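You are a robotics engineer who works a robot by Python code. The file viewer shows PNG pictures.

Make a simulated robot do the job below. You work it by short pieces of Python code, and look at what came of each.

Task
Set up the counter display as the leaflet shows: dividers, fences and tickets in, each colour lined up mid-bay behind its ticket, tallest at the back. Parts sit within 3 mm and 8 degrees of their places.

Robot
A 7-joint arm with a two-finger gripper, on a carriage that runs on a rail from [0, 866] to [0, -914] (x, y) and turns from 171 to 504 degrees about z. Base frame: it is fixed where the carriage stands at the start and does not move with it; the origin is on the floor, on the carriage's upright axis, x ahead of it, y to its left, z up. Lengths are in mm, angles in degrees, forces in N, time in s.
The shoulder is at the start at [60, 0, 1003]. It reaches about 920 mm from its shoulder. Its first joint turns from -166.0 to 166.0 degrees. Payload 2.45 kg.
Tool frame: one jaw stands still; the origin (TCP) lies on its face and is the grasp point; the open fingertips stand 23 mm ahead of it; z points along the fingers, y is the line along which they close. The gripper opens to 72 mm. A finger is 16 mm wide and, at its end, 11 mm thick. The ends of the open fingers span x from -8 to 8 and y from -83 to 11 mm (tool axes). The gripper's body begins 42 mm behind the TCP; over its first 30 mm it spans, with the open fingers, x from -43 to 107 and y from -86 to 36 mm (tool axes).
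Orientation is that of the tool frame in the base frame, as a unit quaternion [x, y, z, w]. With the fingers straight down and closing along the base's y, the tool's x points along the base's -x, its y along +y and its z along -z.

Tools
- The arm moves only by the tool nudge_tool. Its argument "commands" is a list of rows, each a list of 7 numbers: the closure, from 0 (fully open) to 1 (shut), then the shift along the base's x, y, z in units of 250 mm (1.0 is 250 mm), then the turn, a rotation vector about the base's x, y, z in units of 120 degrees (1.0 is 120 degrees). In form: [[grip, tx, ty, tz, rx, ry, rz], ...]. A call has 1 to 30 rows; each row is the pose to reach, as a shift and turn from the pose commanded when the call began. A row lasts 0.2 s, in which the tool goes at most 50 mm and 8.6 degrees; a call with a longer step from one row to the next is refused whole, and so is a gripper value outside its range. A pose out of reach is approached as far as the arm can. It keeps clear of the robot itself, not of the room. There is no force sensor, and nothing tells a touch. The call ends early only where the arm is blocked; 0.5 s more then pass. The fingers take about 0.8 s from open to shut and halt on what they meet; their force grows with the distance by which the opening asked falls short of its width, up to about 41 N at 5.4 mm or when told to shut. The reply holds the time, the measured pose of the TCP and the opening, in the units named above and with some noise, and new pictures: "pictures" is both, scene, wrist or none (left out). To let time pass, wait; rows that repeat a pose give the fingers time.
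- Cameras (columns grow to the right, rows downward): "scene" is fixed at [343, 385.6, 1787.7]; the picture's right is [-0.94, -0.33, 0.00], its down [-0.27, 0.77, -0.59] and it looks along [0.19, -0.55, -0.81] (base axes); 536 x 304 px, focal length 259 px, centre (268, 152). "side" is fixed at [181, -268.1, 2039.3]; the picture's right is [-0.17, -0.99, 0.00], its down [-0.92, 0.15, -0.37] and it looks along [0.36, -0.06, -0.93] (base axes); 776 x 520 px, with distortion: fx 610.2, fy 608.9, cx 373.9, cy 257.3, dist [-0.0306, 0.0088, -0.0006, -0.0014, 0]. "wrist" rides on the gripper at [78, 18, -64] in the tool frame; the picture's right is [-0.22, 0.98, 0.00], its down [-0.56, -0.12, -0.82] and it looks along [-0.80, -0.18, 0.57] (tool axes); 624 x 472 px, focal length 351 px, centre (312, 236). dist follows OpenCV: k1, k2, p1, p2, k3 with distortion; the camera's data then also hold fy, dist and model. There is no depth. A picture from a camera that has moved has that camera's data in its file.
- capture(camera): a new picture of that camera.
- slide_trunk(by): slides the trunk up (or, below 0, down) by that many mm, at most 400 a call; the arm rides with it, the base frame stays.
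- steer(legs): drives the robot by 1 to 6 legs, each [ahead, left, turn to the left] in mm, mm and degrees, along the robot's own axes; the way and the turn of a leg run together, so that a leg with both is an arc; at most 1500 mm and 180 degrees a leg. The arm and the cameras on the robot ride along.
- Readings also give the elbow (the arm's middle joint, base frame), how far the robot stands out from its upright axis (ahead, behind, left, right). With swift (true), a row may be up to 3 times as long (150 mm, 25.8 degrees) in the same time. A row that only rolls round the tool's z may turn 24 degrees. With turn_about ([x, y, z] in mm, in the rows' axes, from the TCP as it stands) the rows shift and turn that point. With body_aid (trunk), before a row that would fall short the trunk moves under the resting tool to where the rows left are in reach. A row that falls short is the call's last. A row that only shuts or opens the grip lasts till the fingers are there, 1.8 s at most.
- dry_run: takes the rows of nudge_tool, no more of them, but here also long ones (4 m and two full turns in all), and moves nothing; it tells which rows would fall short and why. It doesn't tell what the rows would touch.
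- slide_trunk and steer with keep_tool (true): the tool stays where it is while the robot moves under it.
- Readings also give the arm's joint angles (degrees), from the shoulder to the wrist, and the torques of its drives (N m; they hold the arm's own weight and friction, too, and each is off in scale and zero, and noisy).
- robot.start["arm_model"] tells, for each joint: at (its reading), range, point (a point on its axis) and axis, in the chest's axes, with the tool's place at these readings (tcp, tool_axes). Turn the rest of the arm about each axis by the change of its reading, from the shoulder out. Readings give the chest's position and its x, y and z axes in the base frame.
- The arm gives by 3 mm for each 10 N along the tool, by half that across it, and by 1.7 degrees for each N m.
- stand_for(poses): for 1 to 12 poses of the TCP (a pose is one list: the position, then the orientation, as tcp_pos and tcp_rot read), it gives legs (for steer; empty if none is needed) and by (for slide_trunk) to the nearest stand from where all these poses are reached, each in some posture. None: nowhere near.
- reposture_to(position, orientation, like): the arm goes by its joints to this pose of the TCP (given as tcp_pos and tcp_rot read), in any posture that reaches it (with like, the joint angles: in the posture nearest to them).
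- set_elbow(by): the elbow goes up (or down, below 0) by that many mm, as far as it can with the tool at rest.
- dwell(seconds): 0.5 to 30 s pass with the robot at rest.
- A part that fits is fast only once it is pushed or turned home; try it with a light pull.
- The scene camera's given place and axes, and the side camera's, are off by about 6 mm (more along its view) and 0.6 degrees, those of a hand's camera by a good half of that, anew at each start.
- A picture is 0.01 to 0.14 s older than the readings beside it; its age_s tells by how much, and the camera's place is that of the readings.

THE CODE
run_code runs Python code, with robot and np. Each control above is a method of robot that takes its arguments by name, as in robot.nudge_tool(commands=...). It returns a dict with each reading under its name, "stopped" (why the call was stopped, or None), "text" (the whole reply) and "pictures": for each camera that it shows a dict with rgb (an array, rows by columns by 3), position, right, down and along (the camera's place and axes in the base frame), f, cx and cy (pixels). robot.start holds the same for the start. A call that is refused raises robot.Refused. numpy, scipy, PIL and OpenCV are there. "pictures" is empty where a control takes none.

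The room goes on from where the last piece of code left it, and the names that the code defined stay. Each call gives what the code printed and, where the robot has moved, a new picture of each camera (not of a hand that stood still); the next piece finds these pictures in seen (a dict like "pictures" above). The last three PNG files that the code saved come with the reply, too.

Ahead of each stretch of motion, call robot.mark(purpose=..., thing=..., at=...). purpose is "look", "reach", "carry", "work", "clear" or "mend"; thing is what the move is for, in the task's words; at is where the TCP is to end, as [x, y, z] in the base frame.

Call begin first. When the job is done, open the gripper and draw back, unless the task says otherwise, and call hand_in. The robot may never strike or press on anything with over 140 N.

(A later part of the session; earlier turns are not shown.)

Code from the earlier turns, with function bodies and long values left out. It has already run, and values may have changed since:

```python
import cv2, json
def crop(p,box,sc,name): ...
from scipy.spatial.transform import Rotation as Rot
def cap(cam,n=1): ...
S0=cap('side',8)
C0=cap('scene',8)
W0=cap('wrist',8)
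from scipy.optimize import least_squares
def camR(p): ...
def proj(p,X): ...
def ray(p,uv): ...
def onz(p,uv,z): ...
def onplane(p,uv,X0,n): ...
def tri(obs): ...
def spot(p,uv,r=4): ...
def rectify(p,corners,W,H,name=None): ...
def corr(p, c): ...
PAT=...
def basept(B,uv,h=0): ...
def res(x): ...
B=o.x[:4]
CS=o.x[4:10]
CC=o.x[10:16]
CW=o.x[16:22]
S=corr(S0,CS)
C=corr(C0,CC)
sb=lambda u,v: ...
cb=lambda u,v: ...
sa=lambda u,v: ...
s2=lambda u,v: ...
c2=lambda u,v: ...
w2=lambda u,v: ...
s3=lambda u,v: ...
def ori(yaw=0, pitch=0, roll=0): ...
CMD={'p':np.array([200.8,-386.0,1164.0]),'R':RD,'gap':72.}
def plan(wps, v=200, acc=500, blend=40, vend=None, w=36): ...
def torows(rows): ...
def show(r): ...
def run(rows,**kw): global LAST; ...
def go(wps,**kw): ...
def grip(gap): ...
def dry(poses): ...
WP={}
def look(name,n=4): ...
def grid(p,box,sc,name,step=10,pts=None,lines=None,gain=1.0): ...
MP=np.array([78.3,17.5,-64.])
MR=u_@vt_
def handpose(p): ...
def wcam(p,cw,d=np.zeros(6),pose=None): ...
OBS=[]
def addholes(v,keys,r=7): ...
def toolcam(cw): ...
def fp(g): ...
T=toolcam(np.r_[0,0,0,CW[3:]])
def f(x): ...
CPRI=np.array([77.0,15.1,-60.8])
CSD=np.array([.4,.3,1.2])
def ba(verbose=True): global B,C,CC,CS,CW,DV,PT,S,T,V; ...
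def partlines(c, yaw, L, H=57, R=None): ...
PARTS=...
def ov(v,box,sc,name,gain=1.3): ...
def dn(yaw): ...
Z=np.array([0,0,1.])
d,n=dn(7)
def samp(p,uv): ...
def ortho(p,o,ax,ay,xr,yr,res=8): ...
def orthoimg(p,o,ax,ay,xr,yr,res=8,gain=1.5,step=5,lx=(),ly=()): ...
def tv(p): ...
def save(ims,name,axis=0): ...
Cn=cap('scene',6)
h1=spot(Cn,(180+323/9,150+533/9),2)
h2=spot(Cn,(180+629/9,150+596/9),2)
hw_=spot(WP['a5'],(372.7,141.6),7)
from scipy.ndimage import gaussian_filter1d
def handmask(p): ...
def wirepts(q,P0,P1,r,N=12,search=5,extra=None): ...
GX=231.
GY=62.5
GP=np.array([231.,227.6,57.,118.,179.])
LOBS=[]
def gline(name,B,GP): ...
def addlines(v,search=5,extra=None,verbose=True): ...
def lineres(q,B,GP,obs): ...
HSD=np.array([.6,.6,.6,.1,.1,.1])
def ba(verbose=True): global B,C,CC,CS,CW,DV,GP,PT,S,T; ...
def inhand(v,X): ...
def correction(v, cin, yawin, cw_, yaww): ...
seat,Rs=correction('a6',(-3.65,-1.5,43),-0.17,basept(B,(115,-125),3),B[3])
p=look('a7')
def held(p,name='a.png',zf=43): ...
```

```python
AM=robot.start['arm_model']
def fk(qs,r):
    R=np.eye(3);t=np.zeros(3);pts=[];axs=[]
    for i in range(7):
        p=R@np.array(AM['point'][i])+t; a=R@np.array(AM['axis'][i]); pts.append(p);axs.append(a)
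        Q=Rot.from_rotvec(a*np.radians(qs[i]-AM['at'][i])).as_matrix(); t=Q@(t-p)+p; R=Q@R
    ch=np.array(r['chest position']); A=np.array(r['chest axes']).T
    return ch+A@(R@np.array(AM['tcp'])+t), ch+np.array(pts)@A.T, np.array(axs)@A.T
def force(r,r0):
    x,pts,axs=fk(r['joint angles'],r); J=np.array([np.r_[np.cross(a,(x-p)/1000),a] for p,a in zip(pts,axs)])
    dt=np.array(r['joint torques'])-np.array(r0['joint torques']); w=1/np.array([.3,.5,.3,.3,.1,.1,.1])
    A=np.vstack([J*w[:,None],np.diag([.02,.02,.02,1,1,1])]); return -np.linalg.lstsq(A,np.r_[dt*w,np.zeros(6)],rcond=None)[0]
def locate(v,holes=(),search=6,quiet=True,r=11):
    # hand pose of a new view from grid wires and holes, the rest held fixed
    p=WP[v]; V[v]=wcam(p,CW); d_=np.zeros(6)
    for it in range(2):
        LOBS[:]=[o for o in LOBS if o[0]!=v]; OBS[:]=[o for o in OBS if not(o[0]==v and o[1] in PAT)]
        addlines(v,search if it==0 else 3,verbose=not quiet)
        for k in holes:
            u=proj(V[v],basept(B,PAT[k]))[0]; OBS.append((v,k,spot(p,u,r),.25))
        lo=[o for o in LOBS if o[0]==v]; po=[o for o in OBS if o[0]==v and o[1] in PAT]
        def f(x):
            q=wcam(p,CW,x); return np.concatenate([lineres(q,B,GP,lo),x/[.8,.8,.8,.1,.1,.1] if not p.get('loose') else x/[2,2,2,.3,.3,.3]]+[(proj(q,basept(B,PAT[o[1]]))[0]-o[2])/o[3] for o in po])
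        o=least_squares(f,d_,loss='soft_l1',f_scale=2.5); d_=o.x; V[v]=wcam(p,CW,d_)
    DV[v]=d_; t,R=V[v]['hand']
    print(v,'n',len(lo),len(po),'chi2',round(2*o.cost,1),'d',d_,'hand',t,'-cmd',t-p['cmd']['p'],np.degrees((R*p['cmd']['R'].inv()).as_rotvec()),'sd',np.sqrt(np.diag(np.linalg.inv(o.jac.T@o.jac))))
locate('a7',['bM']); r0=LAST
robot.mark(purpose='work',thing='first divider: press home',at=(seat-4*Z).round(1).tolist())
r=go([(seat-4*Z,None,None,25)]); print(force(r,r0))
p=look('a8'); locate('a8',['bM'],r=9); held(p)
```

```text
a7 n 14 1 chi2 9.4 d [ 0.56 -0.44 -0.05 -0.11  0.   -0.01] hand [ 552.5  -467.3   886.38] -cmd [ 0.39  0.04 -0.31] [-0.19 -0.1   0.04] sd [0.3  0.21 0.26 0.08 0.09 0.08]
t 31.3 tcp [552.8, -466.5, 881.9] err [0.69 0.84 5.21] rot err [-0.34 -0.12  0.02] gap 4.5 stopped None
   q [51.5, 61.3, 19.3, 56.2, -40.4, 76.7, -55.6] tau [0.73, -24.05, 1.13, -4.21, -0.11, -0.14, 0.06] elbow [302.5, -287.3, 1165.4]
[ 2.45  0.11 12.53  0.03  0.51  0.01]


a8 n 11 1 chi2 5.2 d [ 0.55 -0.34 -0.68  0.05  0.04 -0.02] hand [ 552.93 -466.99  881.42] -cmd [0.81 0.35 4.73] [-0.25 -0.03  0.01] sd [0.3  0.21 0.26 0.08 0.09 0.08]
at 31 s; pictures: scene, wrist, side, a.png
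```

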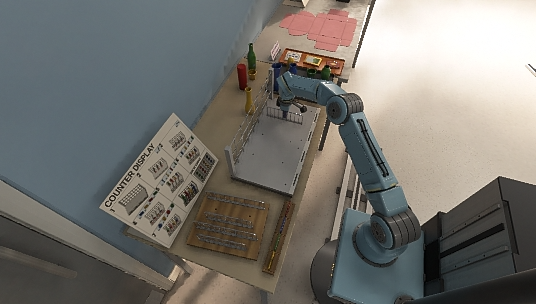

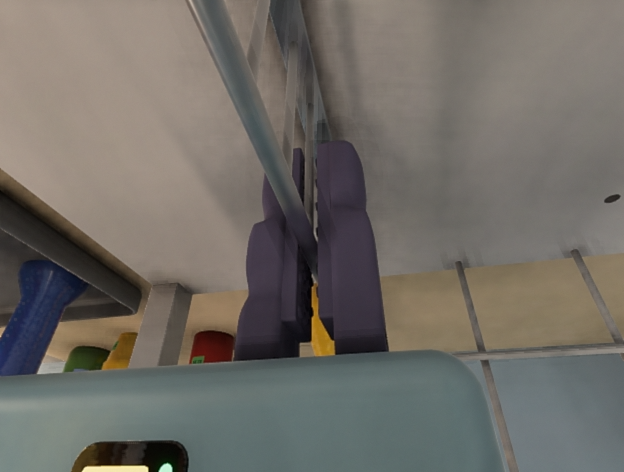

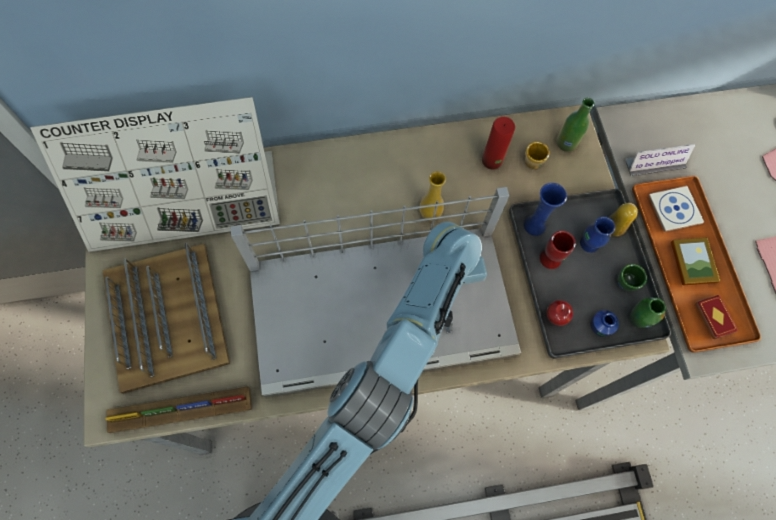

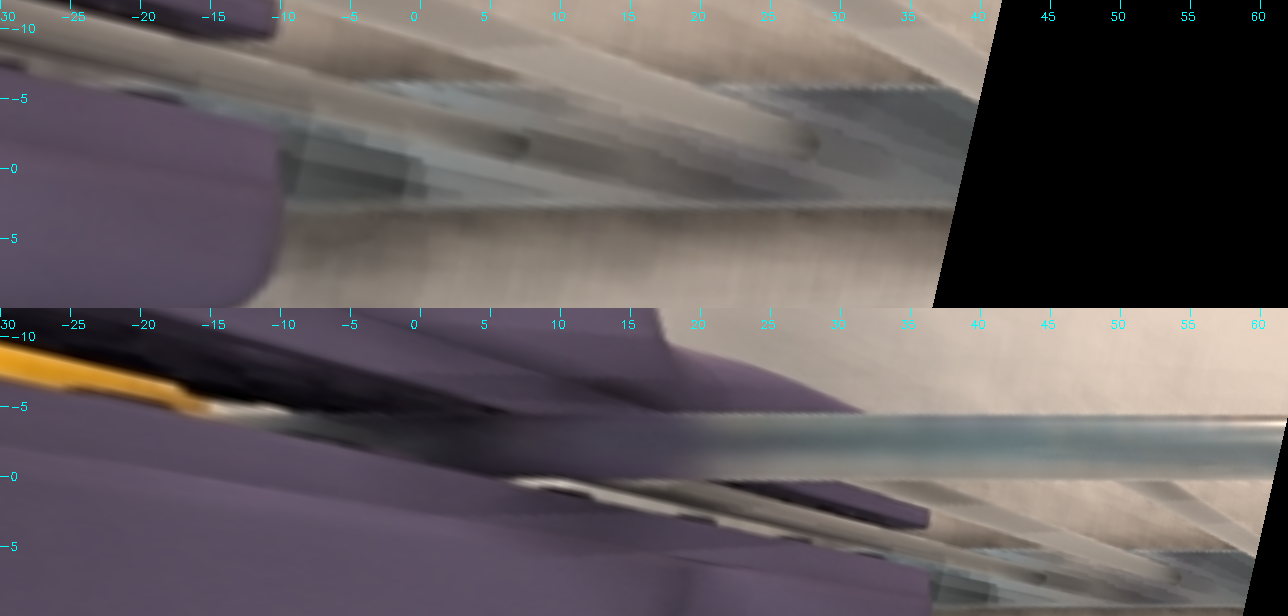

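```python
r=go([(seat-8.5*Z,None,None,25)]); print(force(r,r0))
p=look('a9'); locate('a9',['bM'],r=8); held(p)
robot.mark(purpose='work',thing='first divider: light pull',at=(seat+3*Z).round(1).tolist())
r=go([(seat+3*Z,None,None,30)]); print(force(r,r0))
p=look('a10'); locate('a10',['bM'],r=8); held(p,'b.png')
```

```text
t 33.8 tcp [552.7, -466.4, 881.9] err [0.59 0.94 9.71] rot err [-0.34 -0.23 -0.1 ] gap 4.5 stopped None
   q [51.5, 61.3, 19.3, 56.2, -40.3, 76.4, -55.5] tau [0.1, -18.98, 0.1, -2.53, -0.41, 0.29, -0.06] elbow [302.5, -287.3, 1165.4]
[-1.84  3.37 18.58 -0.67 -0.98 -0.08]


a9 n 11 1 chi2 5.5 d [ 0.54 -0.93 -0.66 -0.03  0.03 -0.02] hand [ 552.6  -466.86  881.56] -cmd [0.49 0.49 9.37] [-0.37 -0.21 -0.08] sd [0.29 0.21 0.26 0.08 0.09 0.08]
t 37.2 tcp [553.0, -465.7, 884.4] err [0.89 1.64 0.71] rot err [-0.23 -0.12  0.02] gap 4.5 stopped None
   q [51.4, 61.0, 19.2, 56.2, -40.2, 76.9, -55.9] tau [-0.64, -32.27, 2.24, -7.71, -0.06, -0.04, -0.05] elbow [301.6, -284.4, 1168.9]
[ 0.56 -0.35  0.11 -0.02  0.07 -0.08]


a10 n 12 1 chi2 6.9 d [ 0.01 -0.82 -0.2  -0.05  0.01  0.  ] hand [ 552.73 -466.98  883.78] -cmd [0.62 0.36 0.08] [-0.2  -0.06  0.03] sd [0.29 0.21 0.26 0.08 0.09 0.08]
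at 37 s; pictures: scene, wrist, side, a.png, b.png
```

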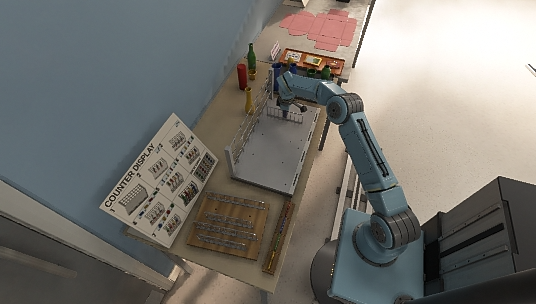

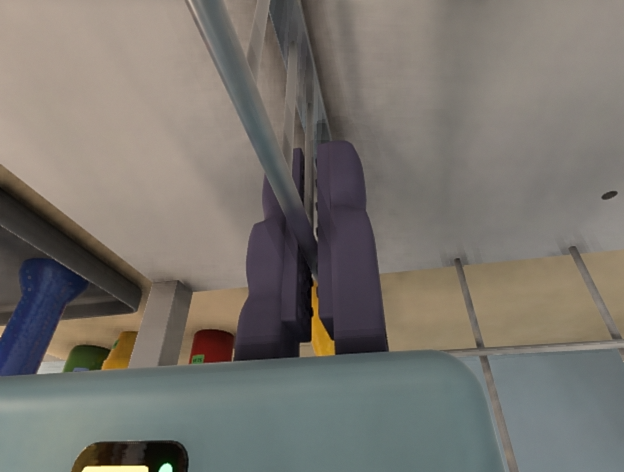

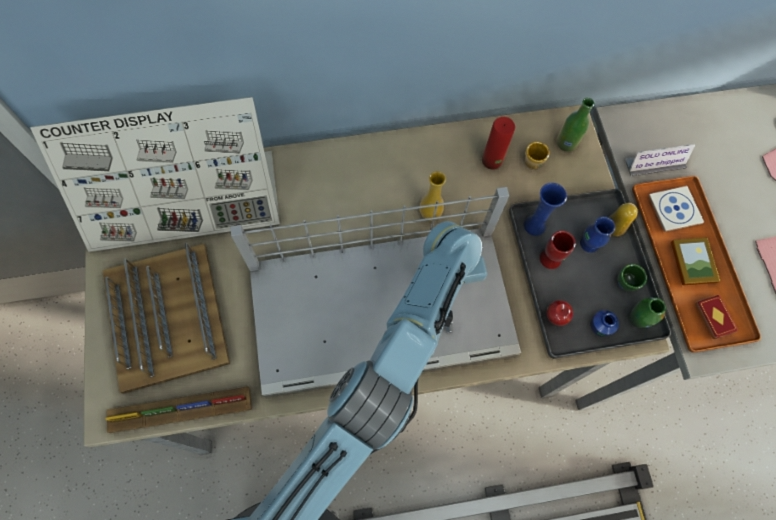

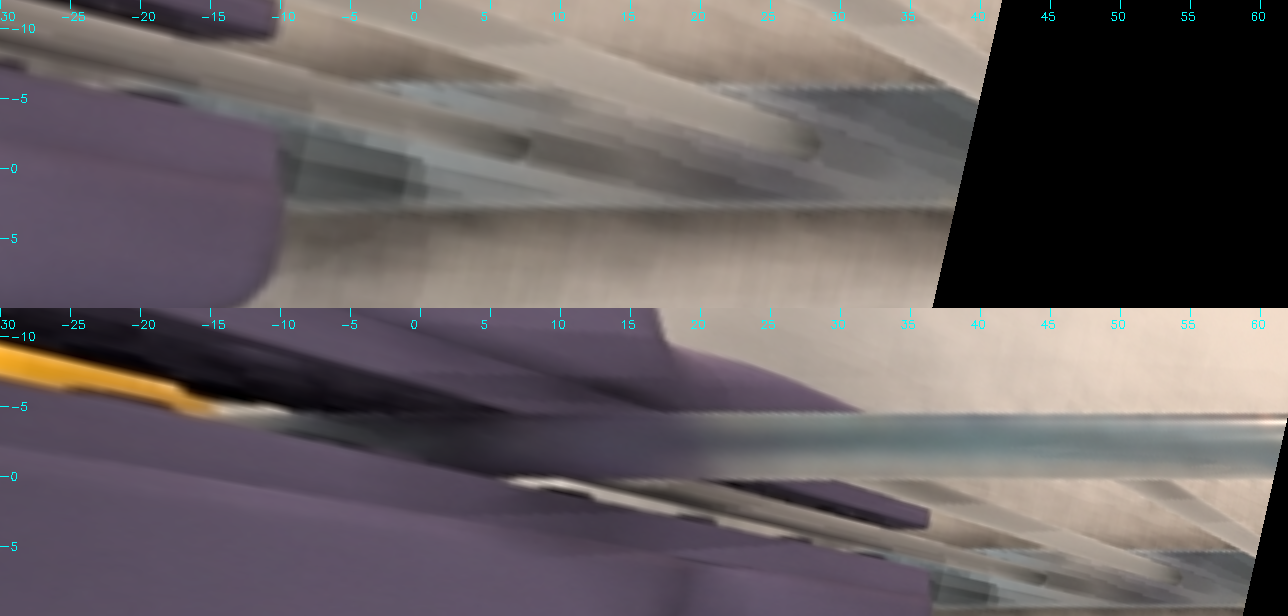

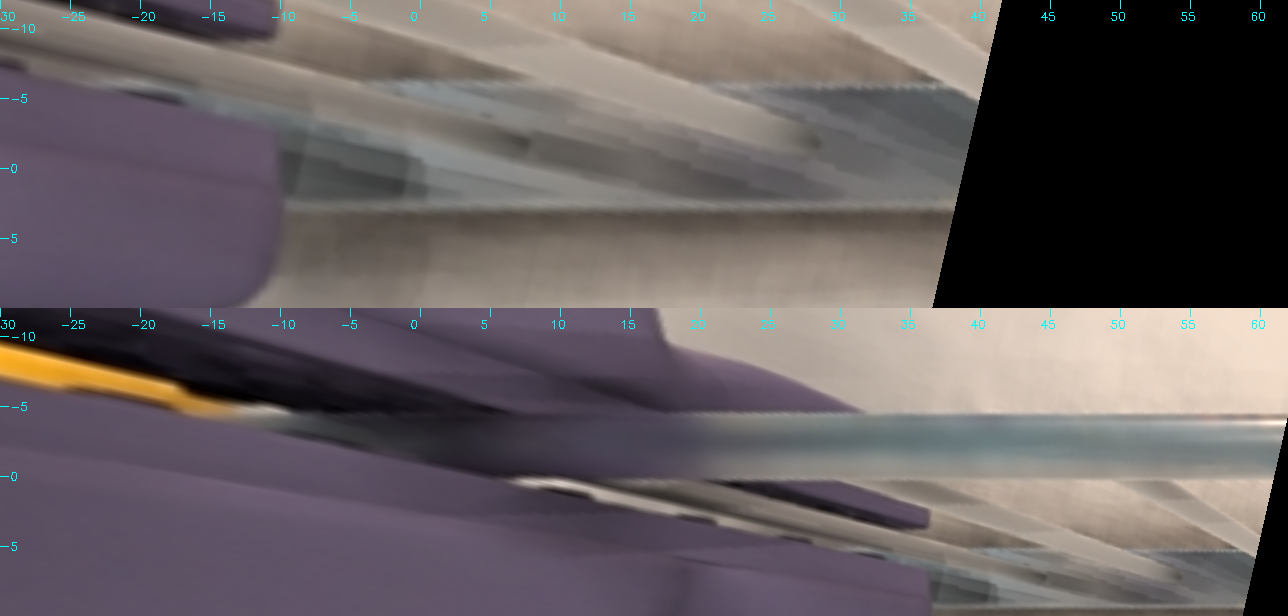

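```python
Sn=cap('side',8); Sq=corr(Sn,CS)
hb=spot(Sn,(179.5,279),3); hf=spot(Sn,(189.3,341),3); print(hb,hf,onz(Sq,hb,820),onz(Sq,hf,820))
print(tri([(Sq,hb),(corr(Cn,CC),h1),(V['a5'],hw_)]),tri([(Sq,hb),(V['a5'],hw_)]),tri([(Sq,hf),(corr(Cn,CC),h2)]))
V['a3']=wcam(WP['a3'],CW)
ims=[]
# front faces of the feet (vertical planes)
for v,k in(('a2','d1'),('a2','d2'),('a1','f1'),('a1','d1')):
    cc=PT[k+'ff']; ims.append(orthoimg(V[v],cc,n,-Z,(-9,9),(-6,10),20,gain=1.6,step=2))
save(ims,'a.png',1)
ims=[]
for k,sg in(('f1',1),('d2',-1),('f2',-1)):
    cc=np.array(PARTS[k][0])+sg*4.5*n; ims.append(orthoimg(V['a3'],cc,d,-Z,(-45,45),(-5,9),16,gain=2.2,step=2))
save(ims,'b.png')
print({k:PT[k] for k in PT})
grid(W0,(490,290,624,390),10,'c.png',step=0)
```

```text
[177.97 279.14] [189.39 341.13] [674.07  71.92 820.  ] [534.85  54.89 820.  ]
(array([674.67,  72.08, 818.48]), array([ 0.13, -0.01,  0.05, -0.04,  0.06,  0.01])) (array([674.47,  72.04, 818.73]), array([0.12, 0.04, 0.04, 0.02])) (array([534.88,  54.93, 819.83]), array([ 0.  ,  0.01, -0.02, -0.01]))
{'d1ff': array([512.43,  52.44, 822.64]), 'd1tb': array([689.63,  74.29, 877.67]), 'd1tf': array([517.88,  53.13, 877.59]), 'd2ff': array([507.2 ,  93.86, 823.19]), 'f1ff': array([488.9 ,   7.28, 822.6 ]), 'f1tf': array([494.71,   7.77, 877.29]), 'f2pb': array([711.72, 161.54, 823.94])}
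at 37 s; pictures: a.png, b.png, c.png
```

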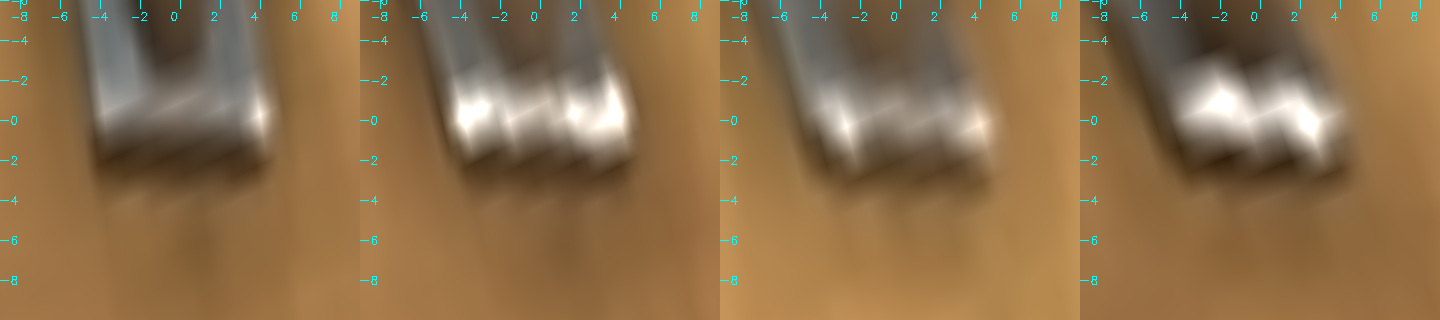

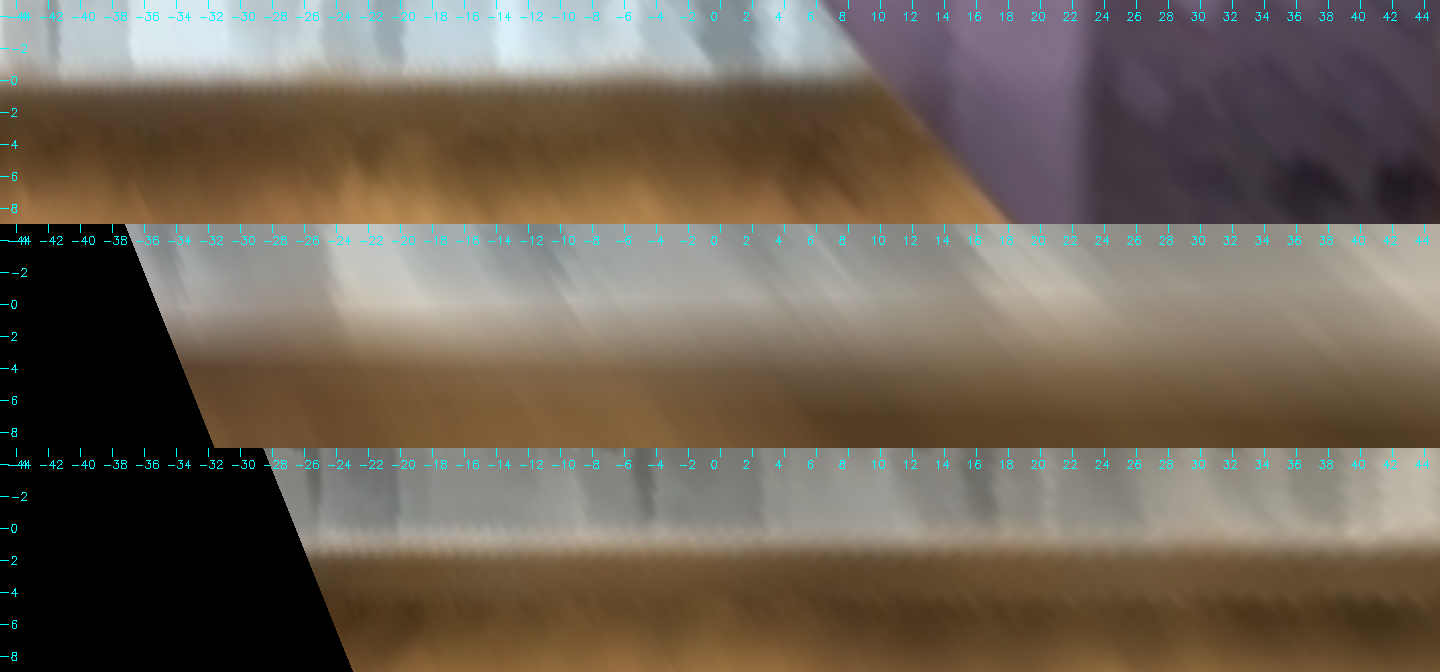

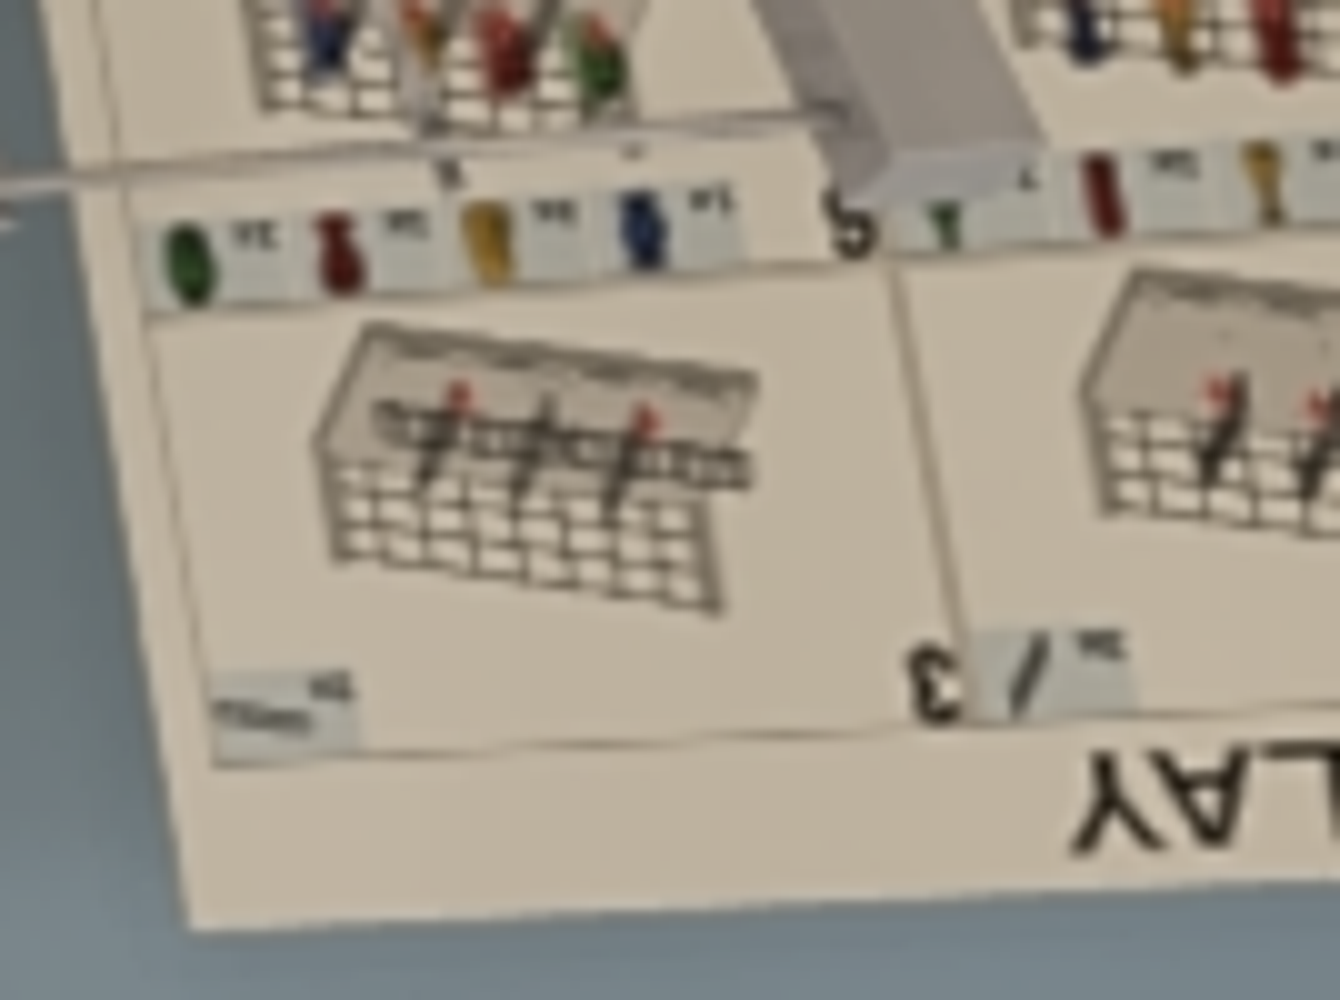

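```python
seat=seat+np.array([0.2,0.2,0.85])
robot.mark(purpose='mend',thing='first divider: lift clear and press home again',at=(seat-10*Z).round(1).tolist())
r=go([(seat+24*Z,None,None,70)]); r0=LAST
r=go([(seat+8*Z,None,None,60),(seat-11*Z,None,None,25)],blend=3); print(force(r,r0))
p=look('a11'); locate('a11',['bM'],r=8)
robot.mark(purpose='work',thing='first divider: light pull',at=(seat+1*Z).round(1).tolist())
r=go([(seat+1.1*Z,None,None,30)]); print(force(r,WP['a10']['rd']))
p=look('a12'); locate('a12',['bM'],r=8); held(p,'b.png')
for v in('a7','a8','a9','a10','a11','a12'): print(v,WP[v]['cmd']['p'][2],[o[2] for o in OBS if o[0]==v])
```

```text
t 40.7 tcp [552.5, -468.8, 906.1] err [ 0.19 -1.66  0.56] rot err [-0.23 -0.12  0.02] gap 4.5 stopped None
   q [52.1, 59.8, 20.9, 55.2, -42.4, 80.2, -56.7] tau [-0.32, -32.09, 2.27, -8.05, -0.08, -0.03, -0.02] elbow [294.4, -283.0, 1176.5]
t 44.0 tcp [552.5, -466.5, 881.0] err [ 0.19  0.64 10.46] rot err [-0.34 -0.23 -0.1 ] gap 4.5 stopped None
   q [52.0, 61.5, 20.7, 56.1, -41.7, 76.8, -55.0] tau [-0.28, -16.71, 1.22, -1.39, 0.0, -0.6, 0.07] elbow [302.2, -283.5, 1165.2]
[ 0.95 -1.48 23.99  0.6   0.92  0.05]


a11 n 11 1 chi2 4.2 d [ 0.96 -0.08  0.24 -0.02 -0.01 -0.  ] hand [ 552.56 -467.11  881.56] -cmd [ 0.25  0.03 11.01] [-0.4  -0.23 -0.03] sd [0.3  0.21 0.26 0.08 0.09 0.08]
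t 47.7 tcp [552.0, -466.6, 882.6] err [-0.31  0.54 -0.04] rot err [-0.23 -0.12  0.02] gap 4.5 stopped None
   q [52.0, 61.1, 20.6, 56.4, -41.6, 77.0, -55.2] tau [-0.76, -32.14, 2.66, -7.03, -0.07, 0.01, 0.01] elbow [299.2, -286.0, 1166.5]
[ 2.38 -2.86  0.44  0.49  0.4   0.04]


a12 n 12 1 chi2 8.7 d [ 0.41 -0.37  0.15 -0.07 -0.01 -0.  ] hand [ 551.89 -466.69  883.14] -cmd [-0.43  0.45  0.5 ] [-0.24 -0.1  -0.04] sd [0.29 0.21 0.27 0.08 0.09 0.08]
a7 886.6924164121514 [array([607.14, 191.16])]
a8 876.6924164121514 [array([612.33, 198.7 ])]
a9 872.1924164121514 [array([612.45, 198.62])]
a10 883.6924164121514 [array([609.37, 195.11])]
a11 870.5424164121514 [array([612.92, 198.8 ])]
a12 882.6424164121514 [array([609.04, 197.33])]
at 48 s; pictures: scene, wrist, side, b.png
```

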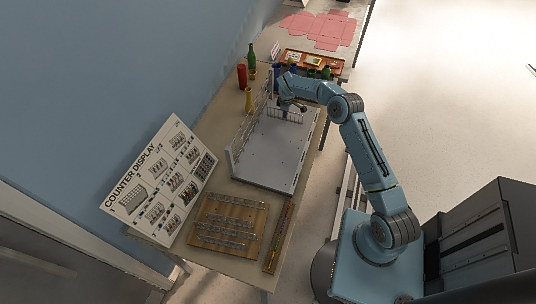

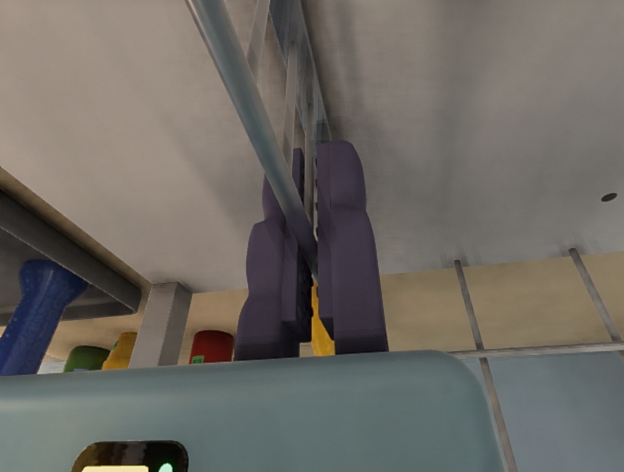

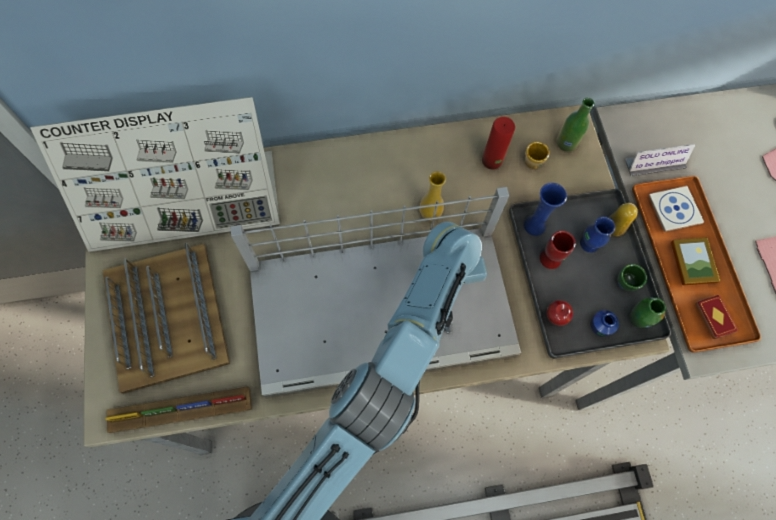

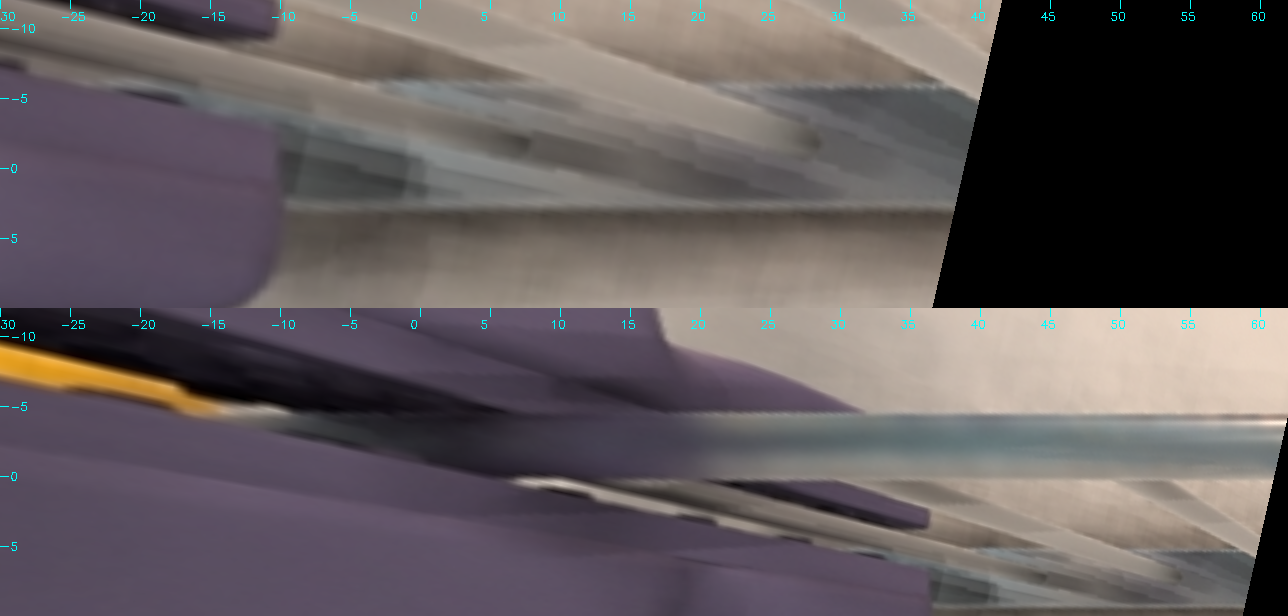

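```python
robot.mark(purpose='work',thing='first divider: seat',at=(seat-1.5*Z).round(1).tolist())
r=go([(seat-1.5*Z,None,None,25)])
robot.mark(purpose='clear',thing='first divider',at=(seat+np.array([0,6,55])).round(1).tolist())
Y=np.array([0,1.,0]);X=np.array([1.,0,0])
run([(CMD['p'],CMD['R'],20)]+plan([(seat+4*Y+12*Z,None,20,70),(seat+6*Y+55*Z,None,22)],blend=6)[:0])
PARTS={'d2':([600.0,105.3,822.7],7.0,186),'f1':([609.8,21.8,822.7],7.0,245),'f2':([594.9,147.0,822.7],7.0,245),'d3':([589.8,188.7,822.7],7.0,186)}
def pickrows(k,pre,off=-4.5):
    c=np.array(PARTS[k][0]); d,n=dn(PARTS[k][1]); g=c+off*d+1.3*n+43.3*Z
    robot.mark(purpose='reach',thing=NAMES[k],at=g.round(1).tolist())
    rows=plan(pre+[(g+7*n+85*Z,ori(PARTS[k][1]),22),(g+5*n+36*Z,None,None,120),(g+3*n+8*Z,None,20,70),(g,None,14,40)],v=230,blend=45)
    return rows,g
NAMES={'d2':'second divider','d3':'third divider','f1':'first fence','f2':'second fence'}
rows,g=pickrows('d2',[(seat+4*Y+12*Z,None,20,70),(seat+6*Y+75*Z,None,22)])
print(len(rows)); r=run(rows)
p=look('b1'); held(p)
```

```text
t 50.5 tcp [552.0, -466.8, 882.5] err [-0.31  0.34  2.46] rot err [-0.11 -0.34  0.13] gap 4.5 stopped None
   q [52.1, 61.3, 20.6, 56.5, -41.5, 76.7, -55.1] tau [-0.37, -29.82, 2.29, -6.37, -0.13, -0.24, 0.12] elbow [301.1, -285.2, 1168.7]
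t 51.1 tcp [552.6, -467.2, 881.9] err [ 0.29 -0.06  1.86] rot err [-0.11 -0.34  0.13] gap 20.0 stopped None
   q [52.2, 61.3, 20.7, 56.6, -41.4, 76.4, -55.0] tau [-0.8, -31.11, 2.09, -7.88, -0.2, -0.03, 0.06] elbow [301.1, -285.2, 1168.7]
22
t 55.9 tcp [595.8, 107.5, 866.8] err [0.42 1.46 0.8 ] rot err [ 0.21  0.24 -0.12] gap 13.8 stopped None
   q [4.7, 46.1, 24.3, 96.1, -38.5, 50.6, 11.3] tau [-0.77, -25.03, 2.68, -5.55, -0.12, -0.05, 0.06] elbow [376.8, -11.7, 1261.9]
at 56 s; pictures: scene, wrist, side, a.png
```

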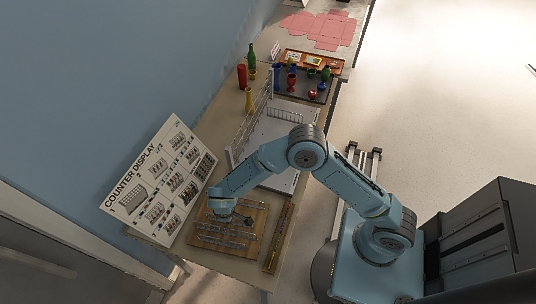

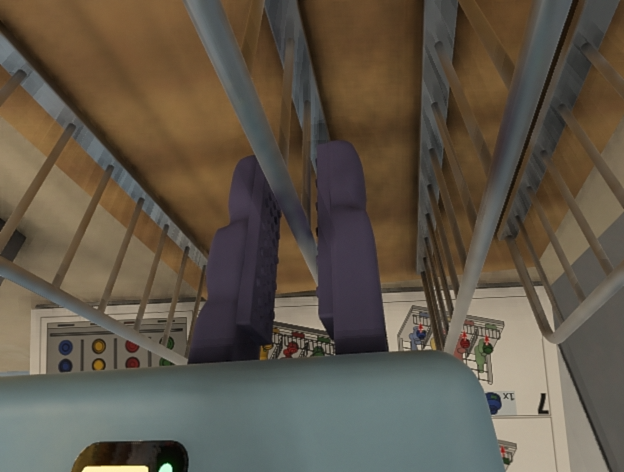

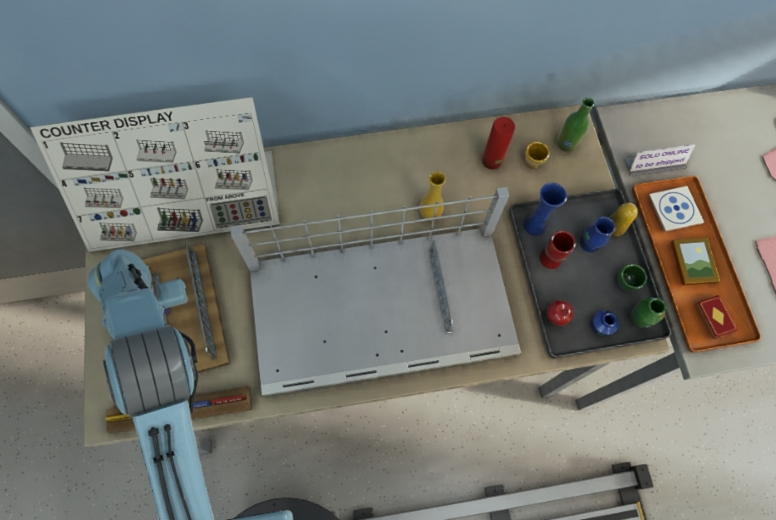

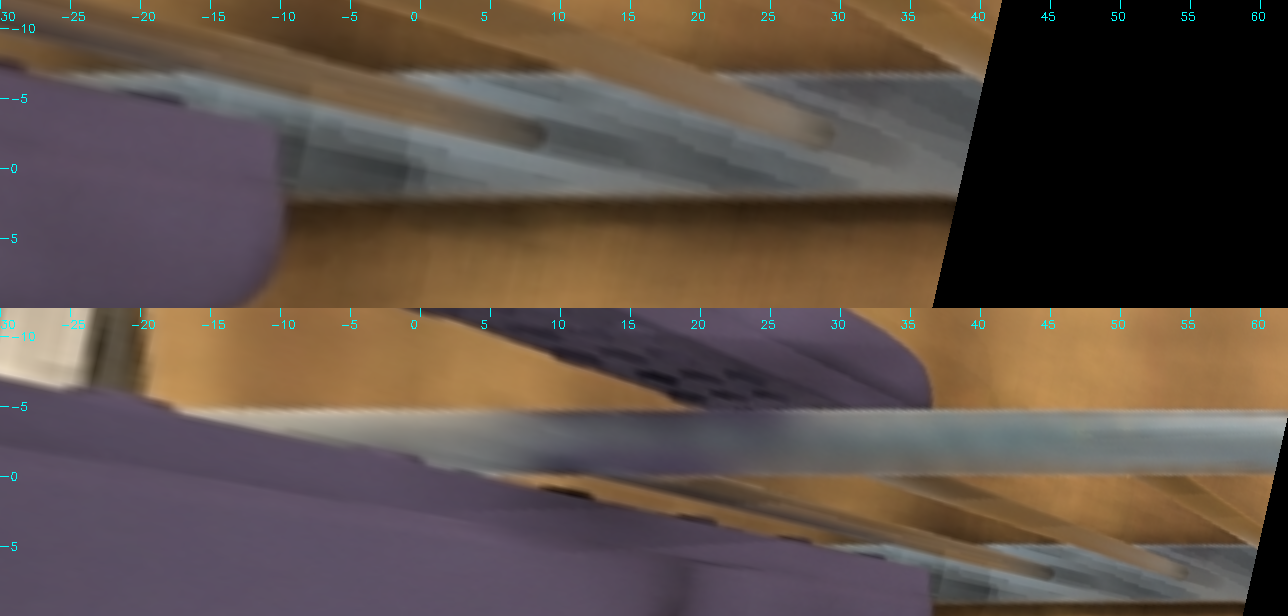

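```python
r=grip(0); g=CMD['p'].copy()
tgt=basept(B,(115,0),3.4)+np.array([-2.7,2.0,43])
robot.mark(purpose='carry',thing='second divider',at=tgt.round(1).tolist())
r=go([(g+20*Z,None,None,50),(g+92*Z,None,None,160),((540,-40,968),ori(4)),(tgt+np.array([-6,60,85]),ori(0.3)),(tgt+32*Z,ori(0.0),None,120)],v=230,blend=50)
p=look('b2'); locate('b2',['bL'],r=10,quiet=False); held(p)
```

```text
t 56.6 tcp [595.7, 107.4, 866.8] err [0.32 1.36 0.8 ] rot err [ 0.21  0.24 -0.12] gap 4.5 stopped None
   q [4.7, 46.1, 24.3, 96.1, -38.5, 50.6, 11.3] tau [-0.77, -25.35, 3.12, -6.38, -0.09, 0.15, -0.05] elbow [377.4, -9.6, 1260.8]
t 61.2 tcp [552.4, -342.5, 914.1] err [-1.14 -0.59  0.56] rot err [-0.23 -0.34  0.  ] gap 4.5 stopped None
   q [47.7, 47.5, 22.2, 81.3, -37.3, 64.1, -38.0] tau [-0.6, -28.54, 2.94, -6.9, -0.01, -0.09, 0.07] elbow [288.4, -226.4, 1249.7]
b2 v1 5 -1.83; b2 v2 7 -1.4; b2 v6 5 0.2; b2 h0 16 -1.1; b2 h1 3 -2.35; 
b2 v1 6 -0.0; b2 v2 6 -0.05; b2 v5 6 -0.35; b2 v6 4 0.32; b2 h0 17 -0.1; b2 h1 3 0.25; 
b2 n 42 1 chi2 47.9 d [ 0.66 -0.58 -0.95 -0.05  0.03 -0.04] hand [ 553.25 -342.85  913.11] -cmd [-0.29 -0.94 -0.43] [-0.24 -0.3  -0.05] sd [0.12 0.19 0.18 0.04 0.09 0.05]
at 61 s; pictures: scene, wrist, side, a.png
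```

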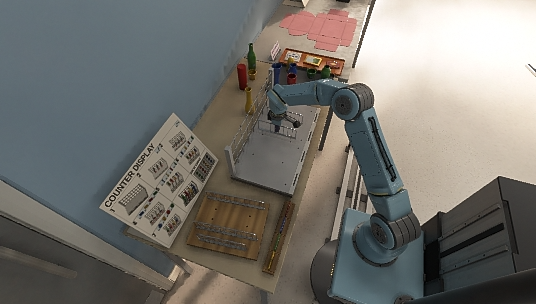

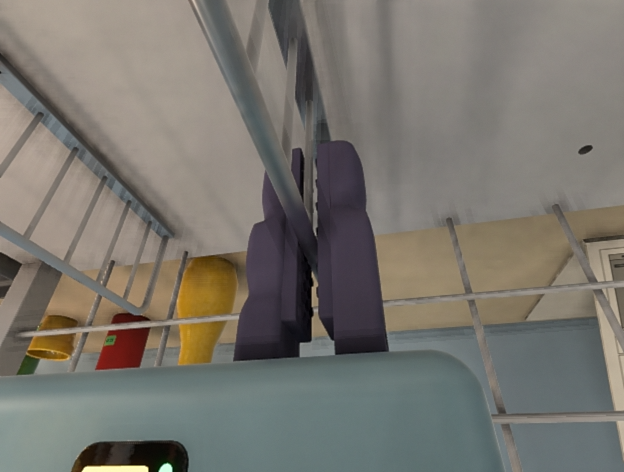

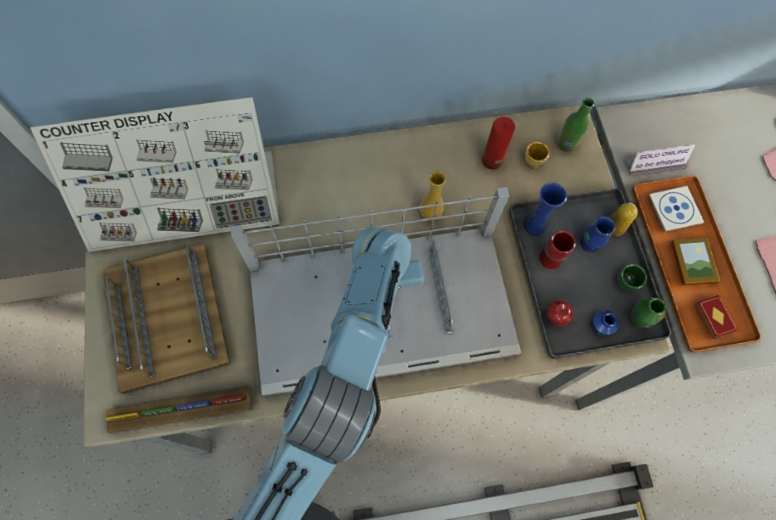

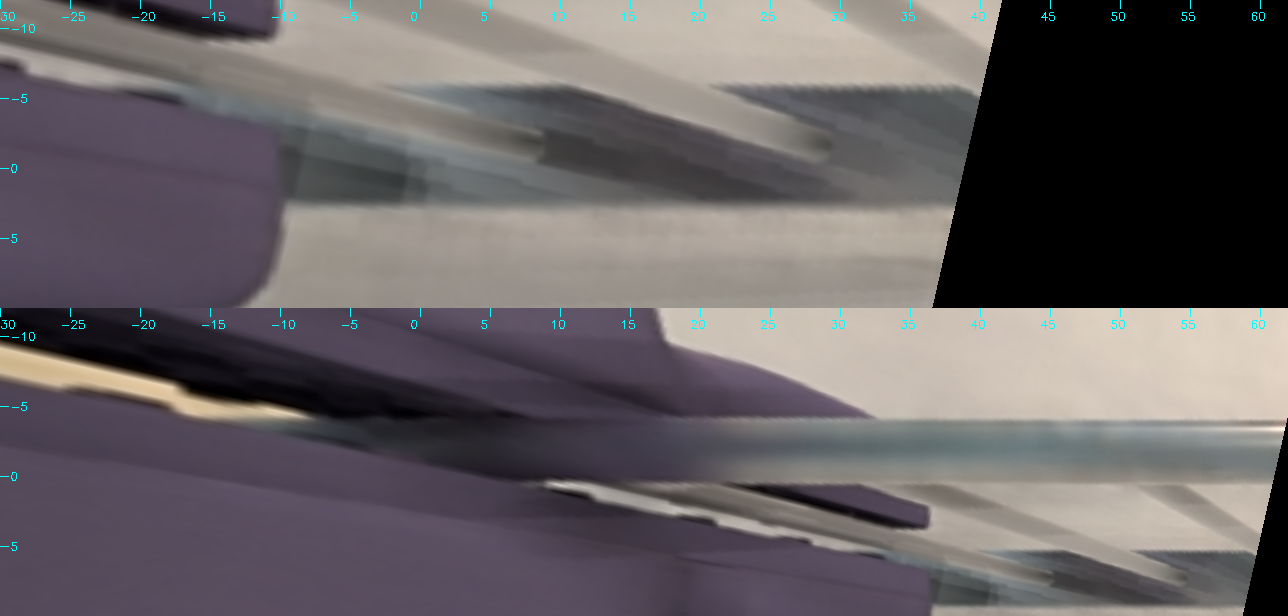

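```python
seat,Rs=correction('b2',(-3.05,-1.7,43.8),-0.2,basept(B,(115,0),3.4),B[3]); print(seat); r0=LAST
r=go([(seat+22*Z,Rs,None,60),(seat-3*Z,None,None,30)],blend=6); print(force(r,r0))
p=look('b3'); locate('b3',[]); held(p)
```

```text
shift [ -0.3    0.82 -30.8 ] dyaw 0.08
[ 553.24 -341.09  882.74]
t 64.6 tcp [553.3, -341.3, 883.0] err [ 0.06 -0.21  3.26] rot err [-0.11  0.11 -0.08] gap 4.5 stopped None
   q [46.9, 50.0, 21.2, 82.1, -37.3, 60.5, -35.9] tau [-0.57, -23.46, 1.8, -4.8, 0.06, -0.43, 0.1] elbow [296.1, -234.2, 1236.3]
[0.05 0.22 9.55 0.1  0.41 0.04]


b3 n 14 0 chi2 7.0 d [ 0.48 -0.11 -0.72 -0.06  0.03 -0.02] hand [ 553.71 -341.3   882.23] -cmd [ 0.47 -0.21  2.49] [-0.26  0.15 -0.13] sd [0.16 0.23 0.25 0.09 0.1  0.06]
at 65 s; pictures: scene, wrist, side, a.png
```

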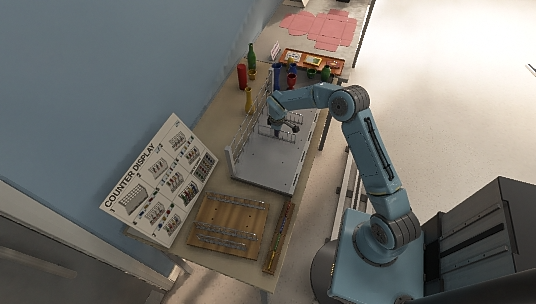

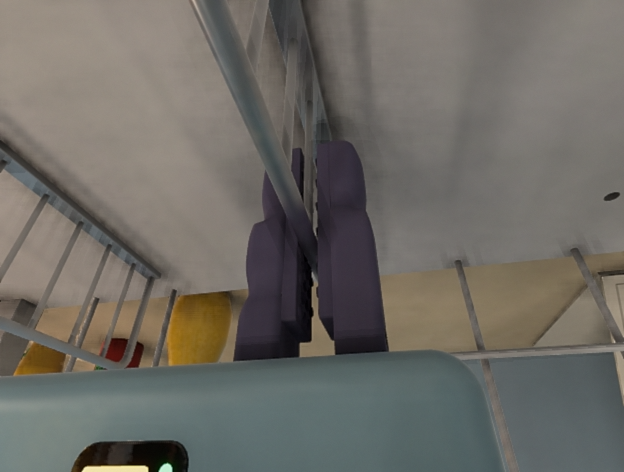

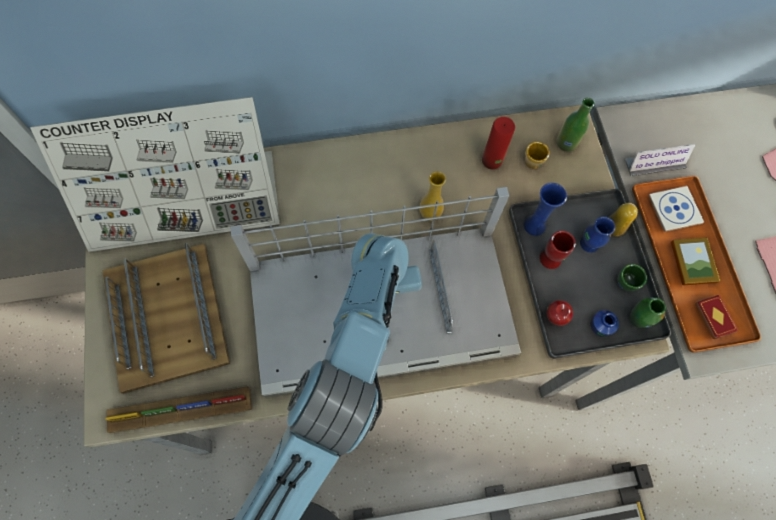

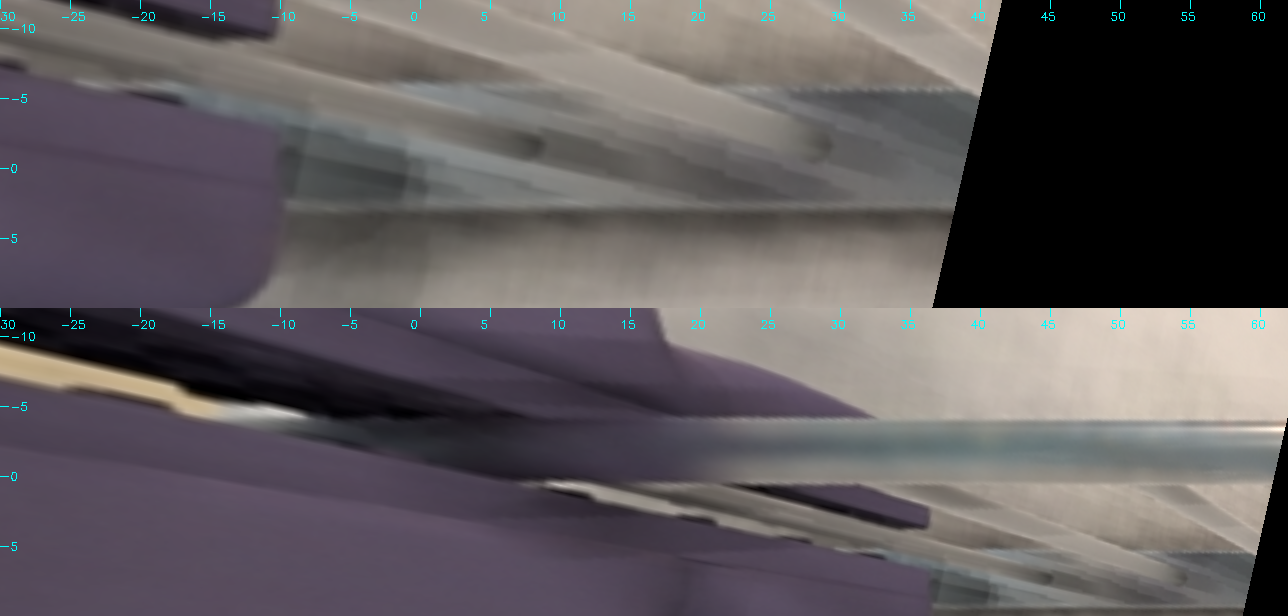

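```python
robot.mark(purpose='clear',thing='second divider',at=(seat+np.array([0,6,75])).round(1).tolist())
run([(seat-1*Z,CMD['R'],20)]+[(seat-1*Z,CMD['R'],20)])
PARTS['d3']=([589.8+.6,188.7-.7,822.7],7.0,186)
rows,g=pickrows('d3',[(seat+4*Y+12*Z,None,20,70),(seat+6*Y+75*Z,None,22)])
r=run(rows)
p=look('c1'); held(p)
```

```text
t 65.3 tcp [553.6, -341.2, 882.1] err [ 0.36 -0.11  0.36] rot err [-0.11  0.11 -0.08] gap 20.3 stopped None
   q [46.9, 50.0, 21.2, 82.4, -37.2, 60.3, -35.7] tau [-0.29, -27.39, 2.95, -6.88, -0.05, -0.14, 0.03] elbow [296.1, -234.2, 1236.3]
t 70.1 tcp [585.4, 189.6, 866.1] err [-0.38  0.86  0.1 ] rot err [ 0.12 -0.11 -0.  ] gap 13.7 stopped None
   q [-4.5, 47.4, 23.9, 93.1, -38.8, 52.3, 18.6] tau [-0.56, -25.64, 2.64, -5.76, -0.06, 0.01, 0.07] elbow [378.1, 42.0, 1253.5]
at 70 s; pictures: scene, wrist, side, a.png
```

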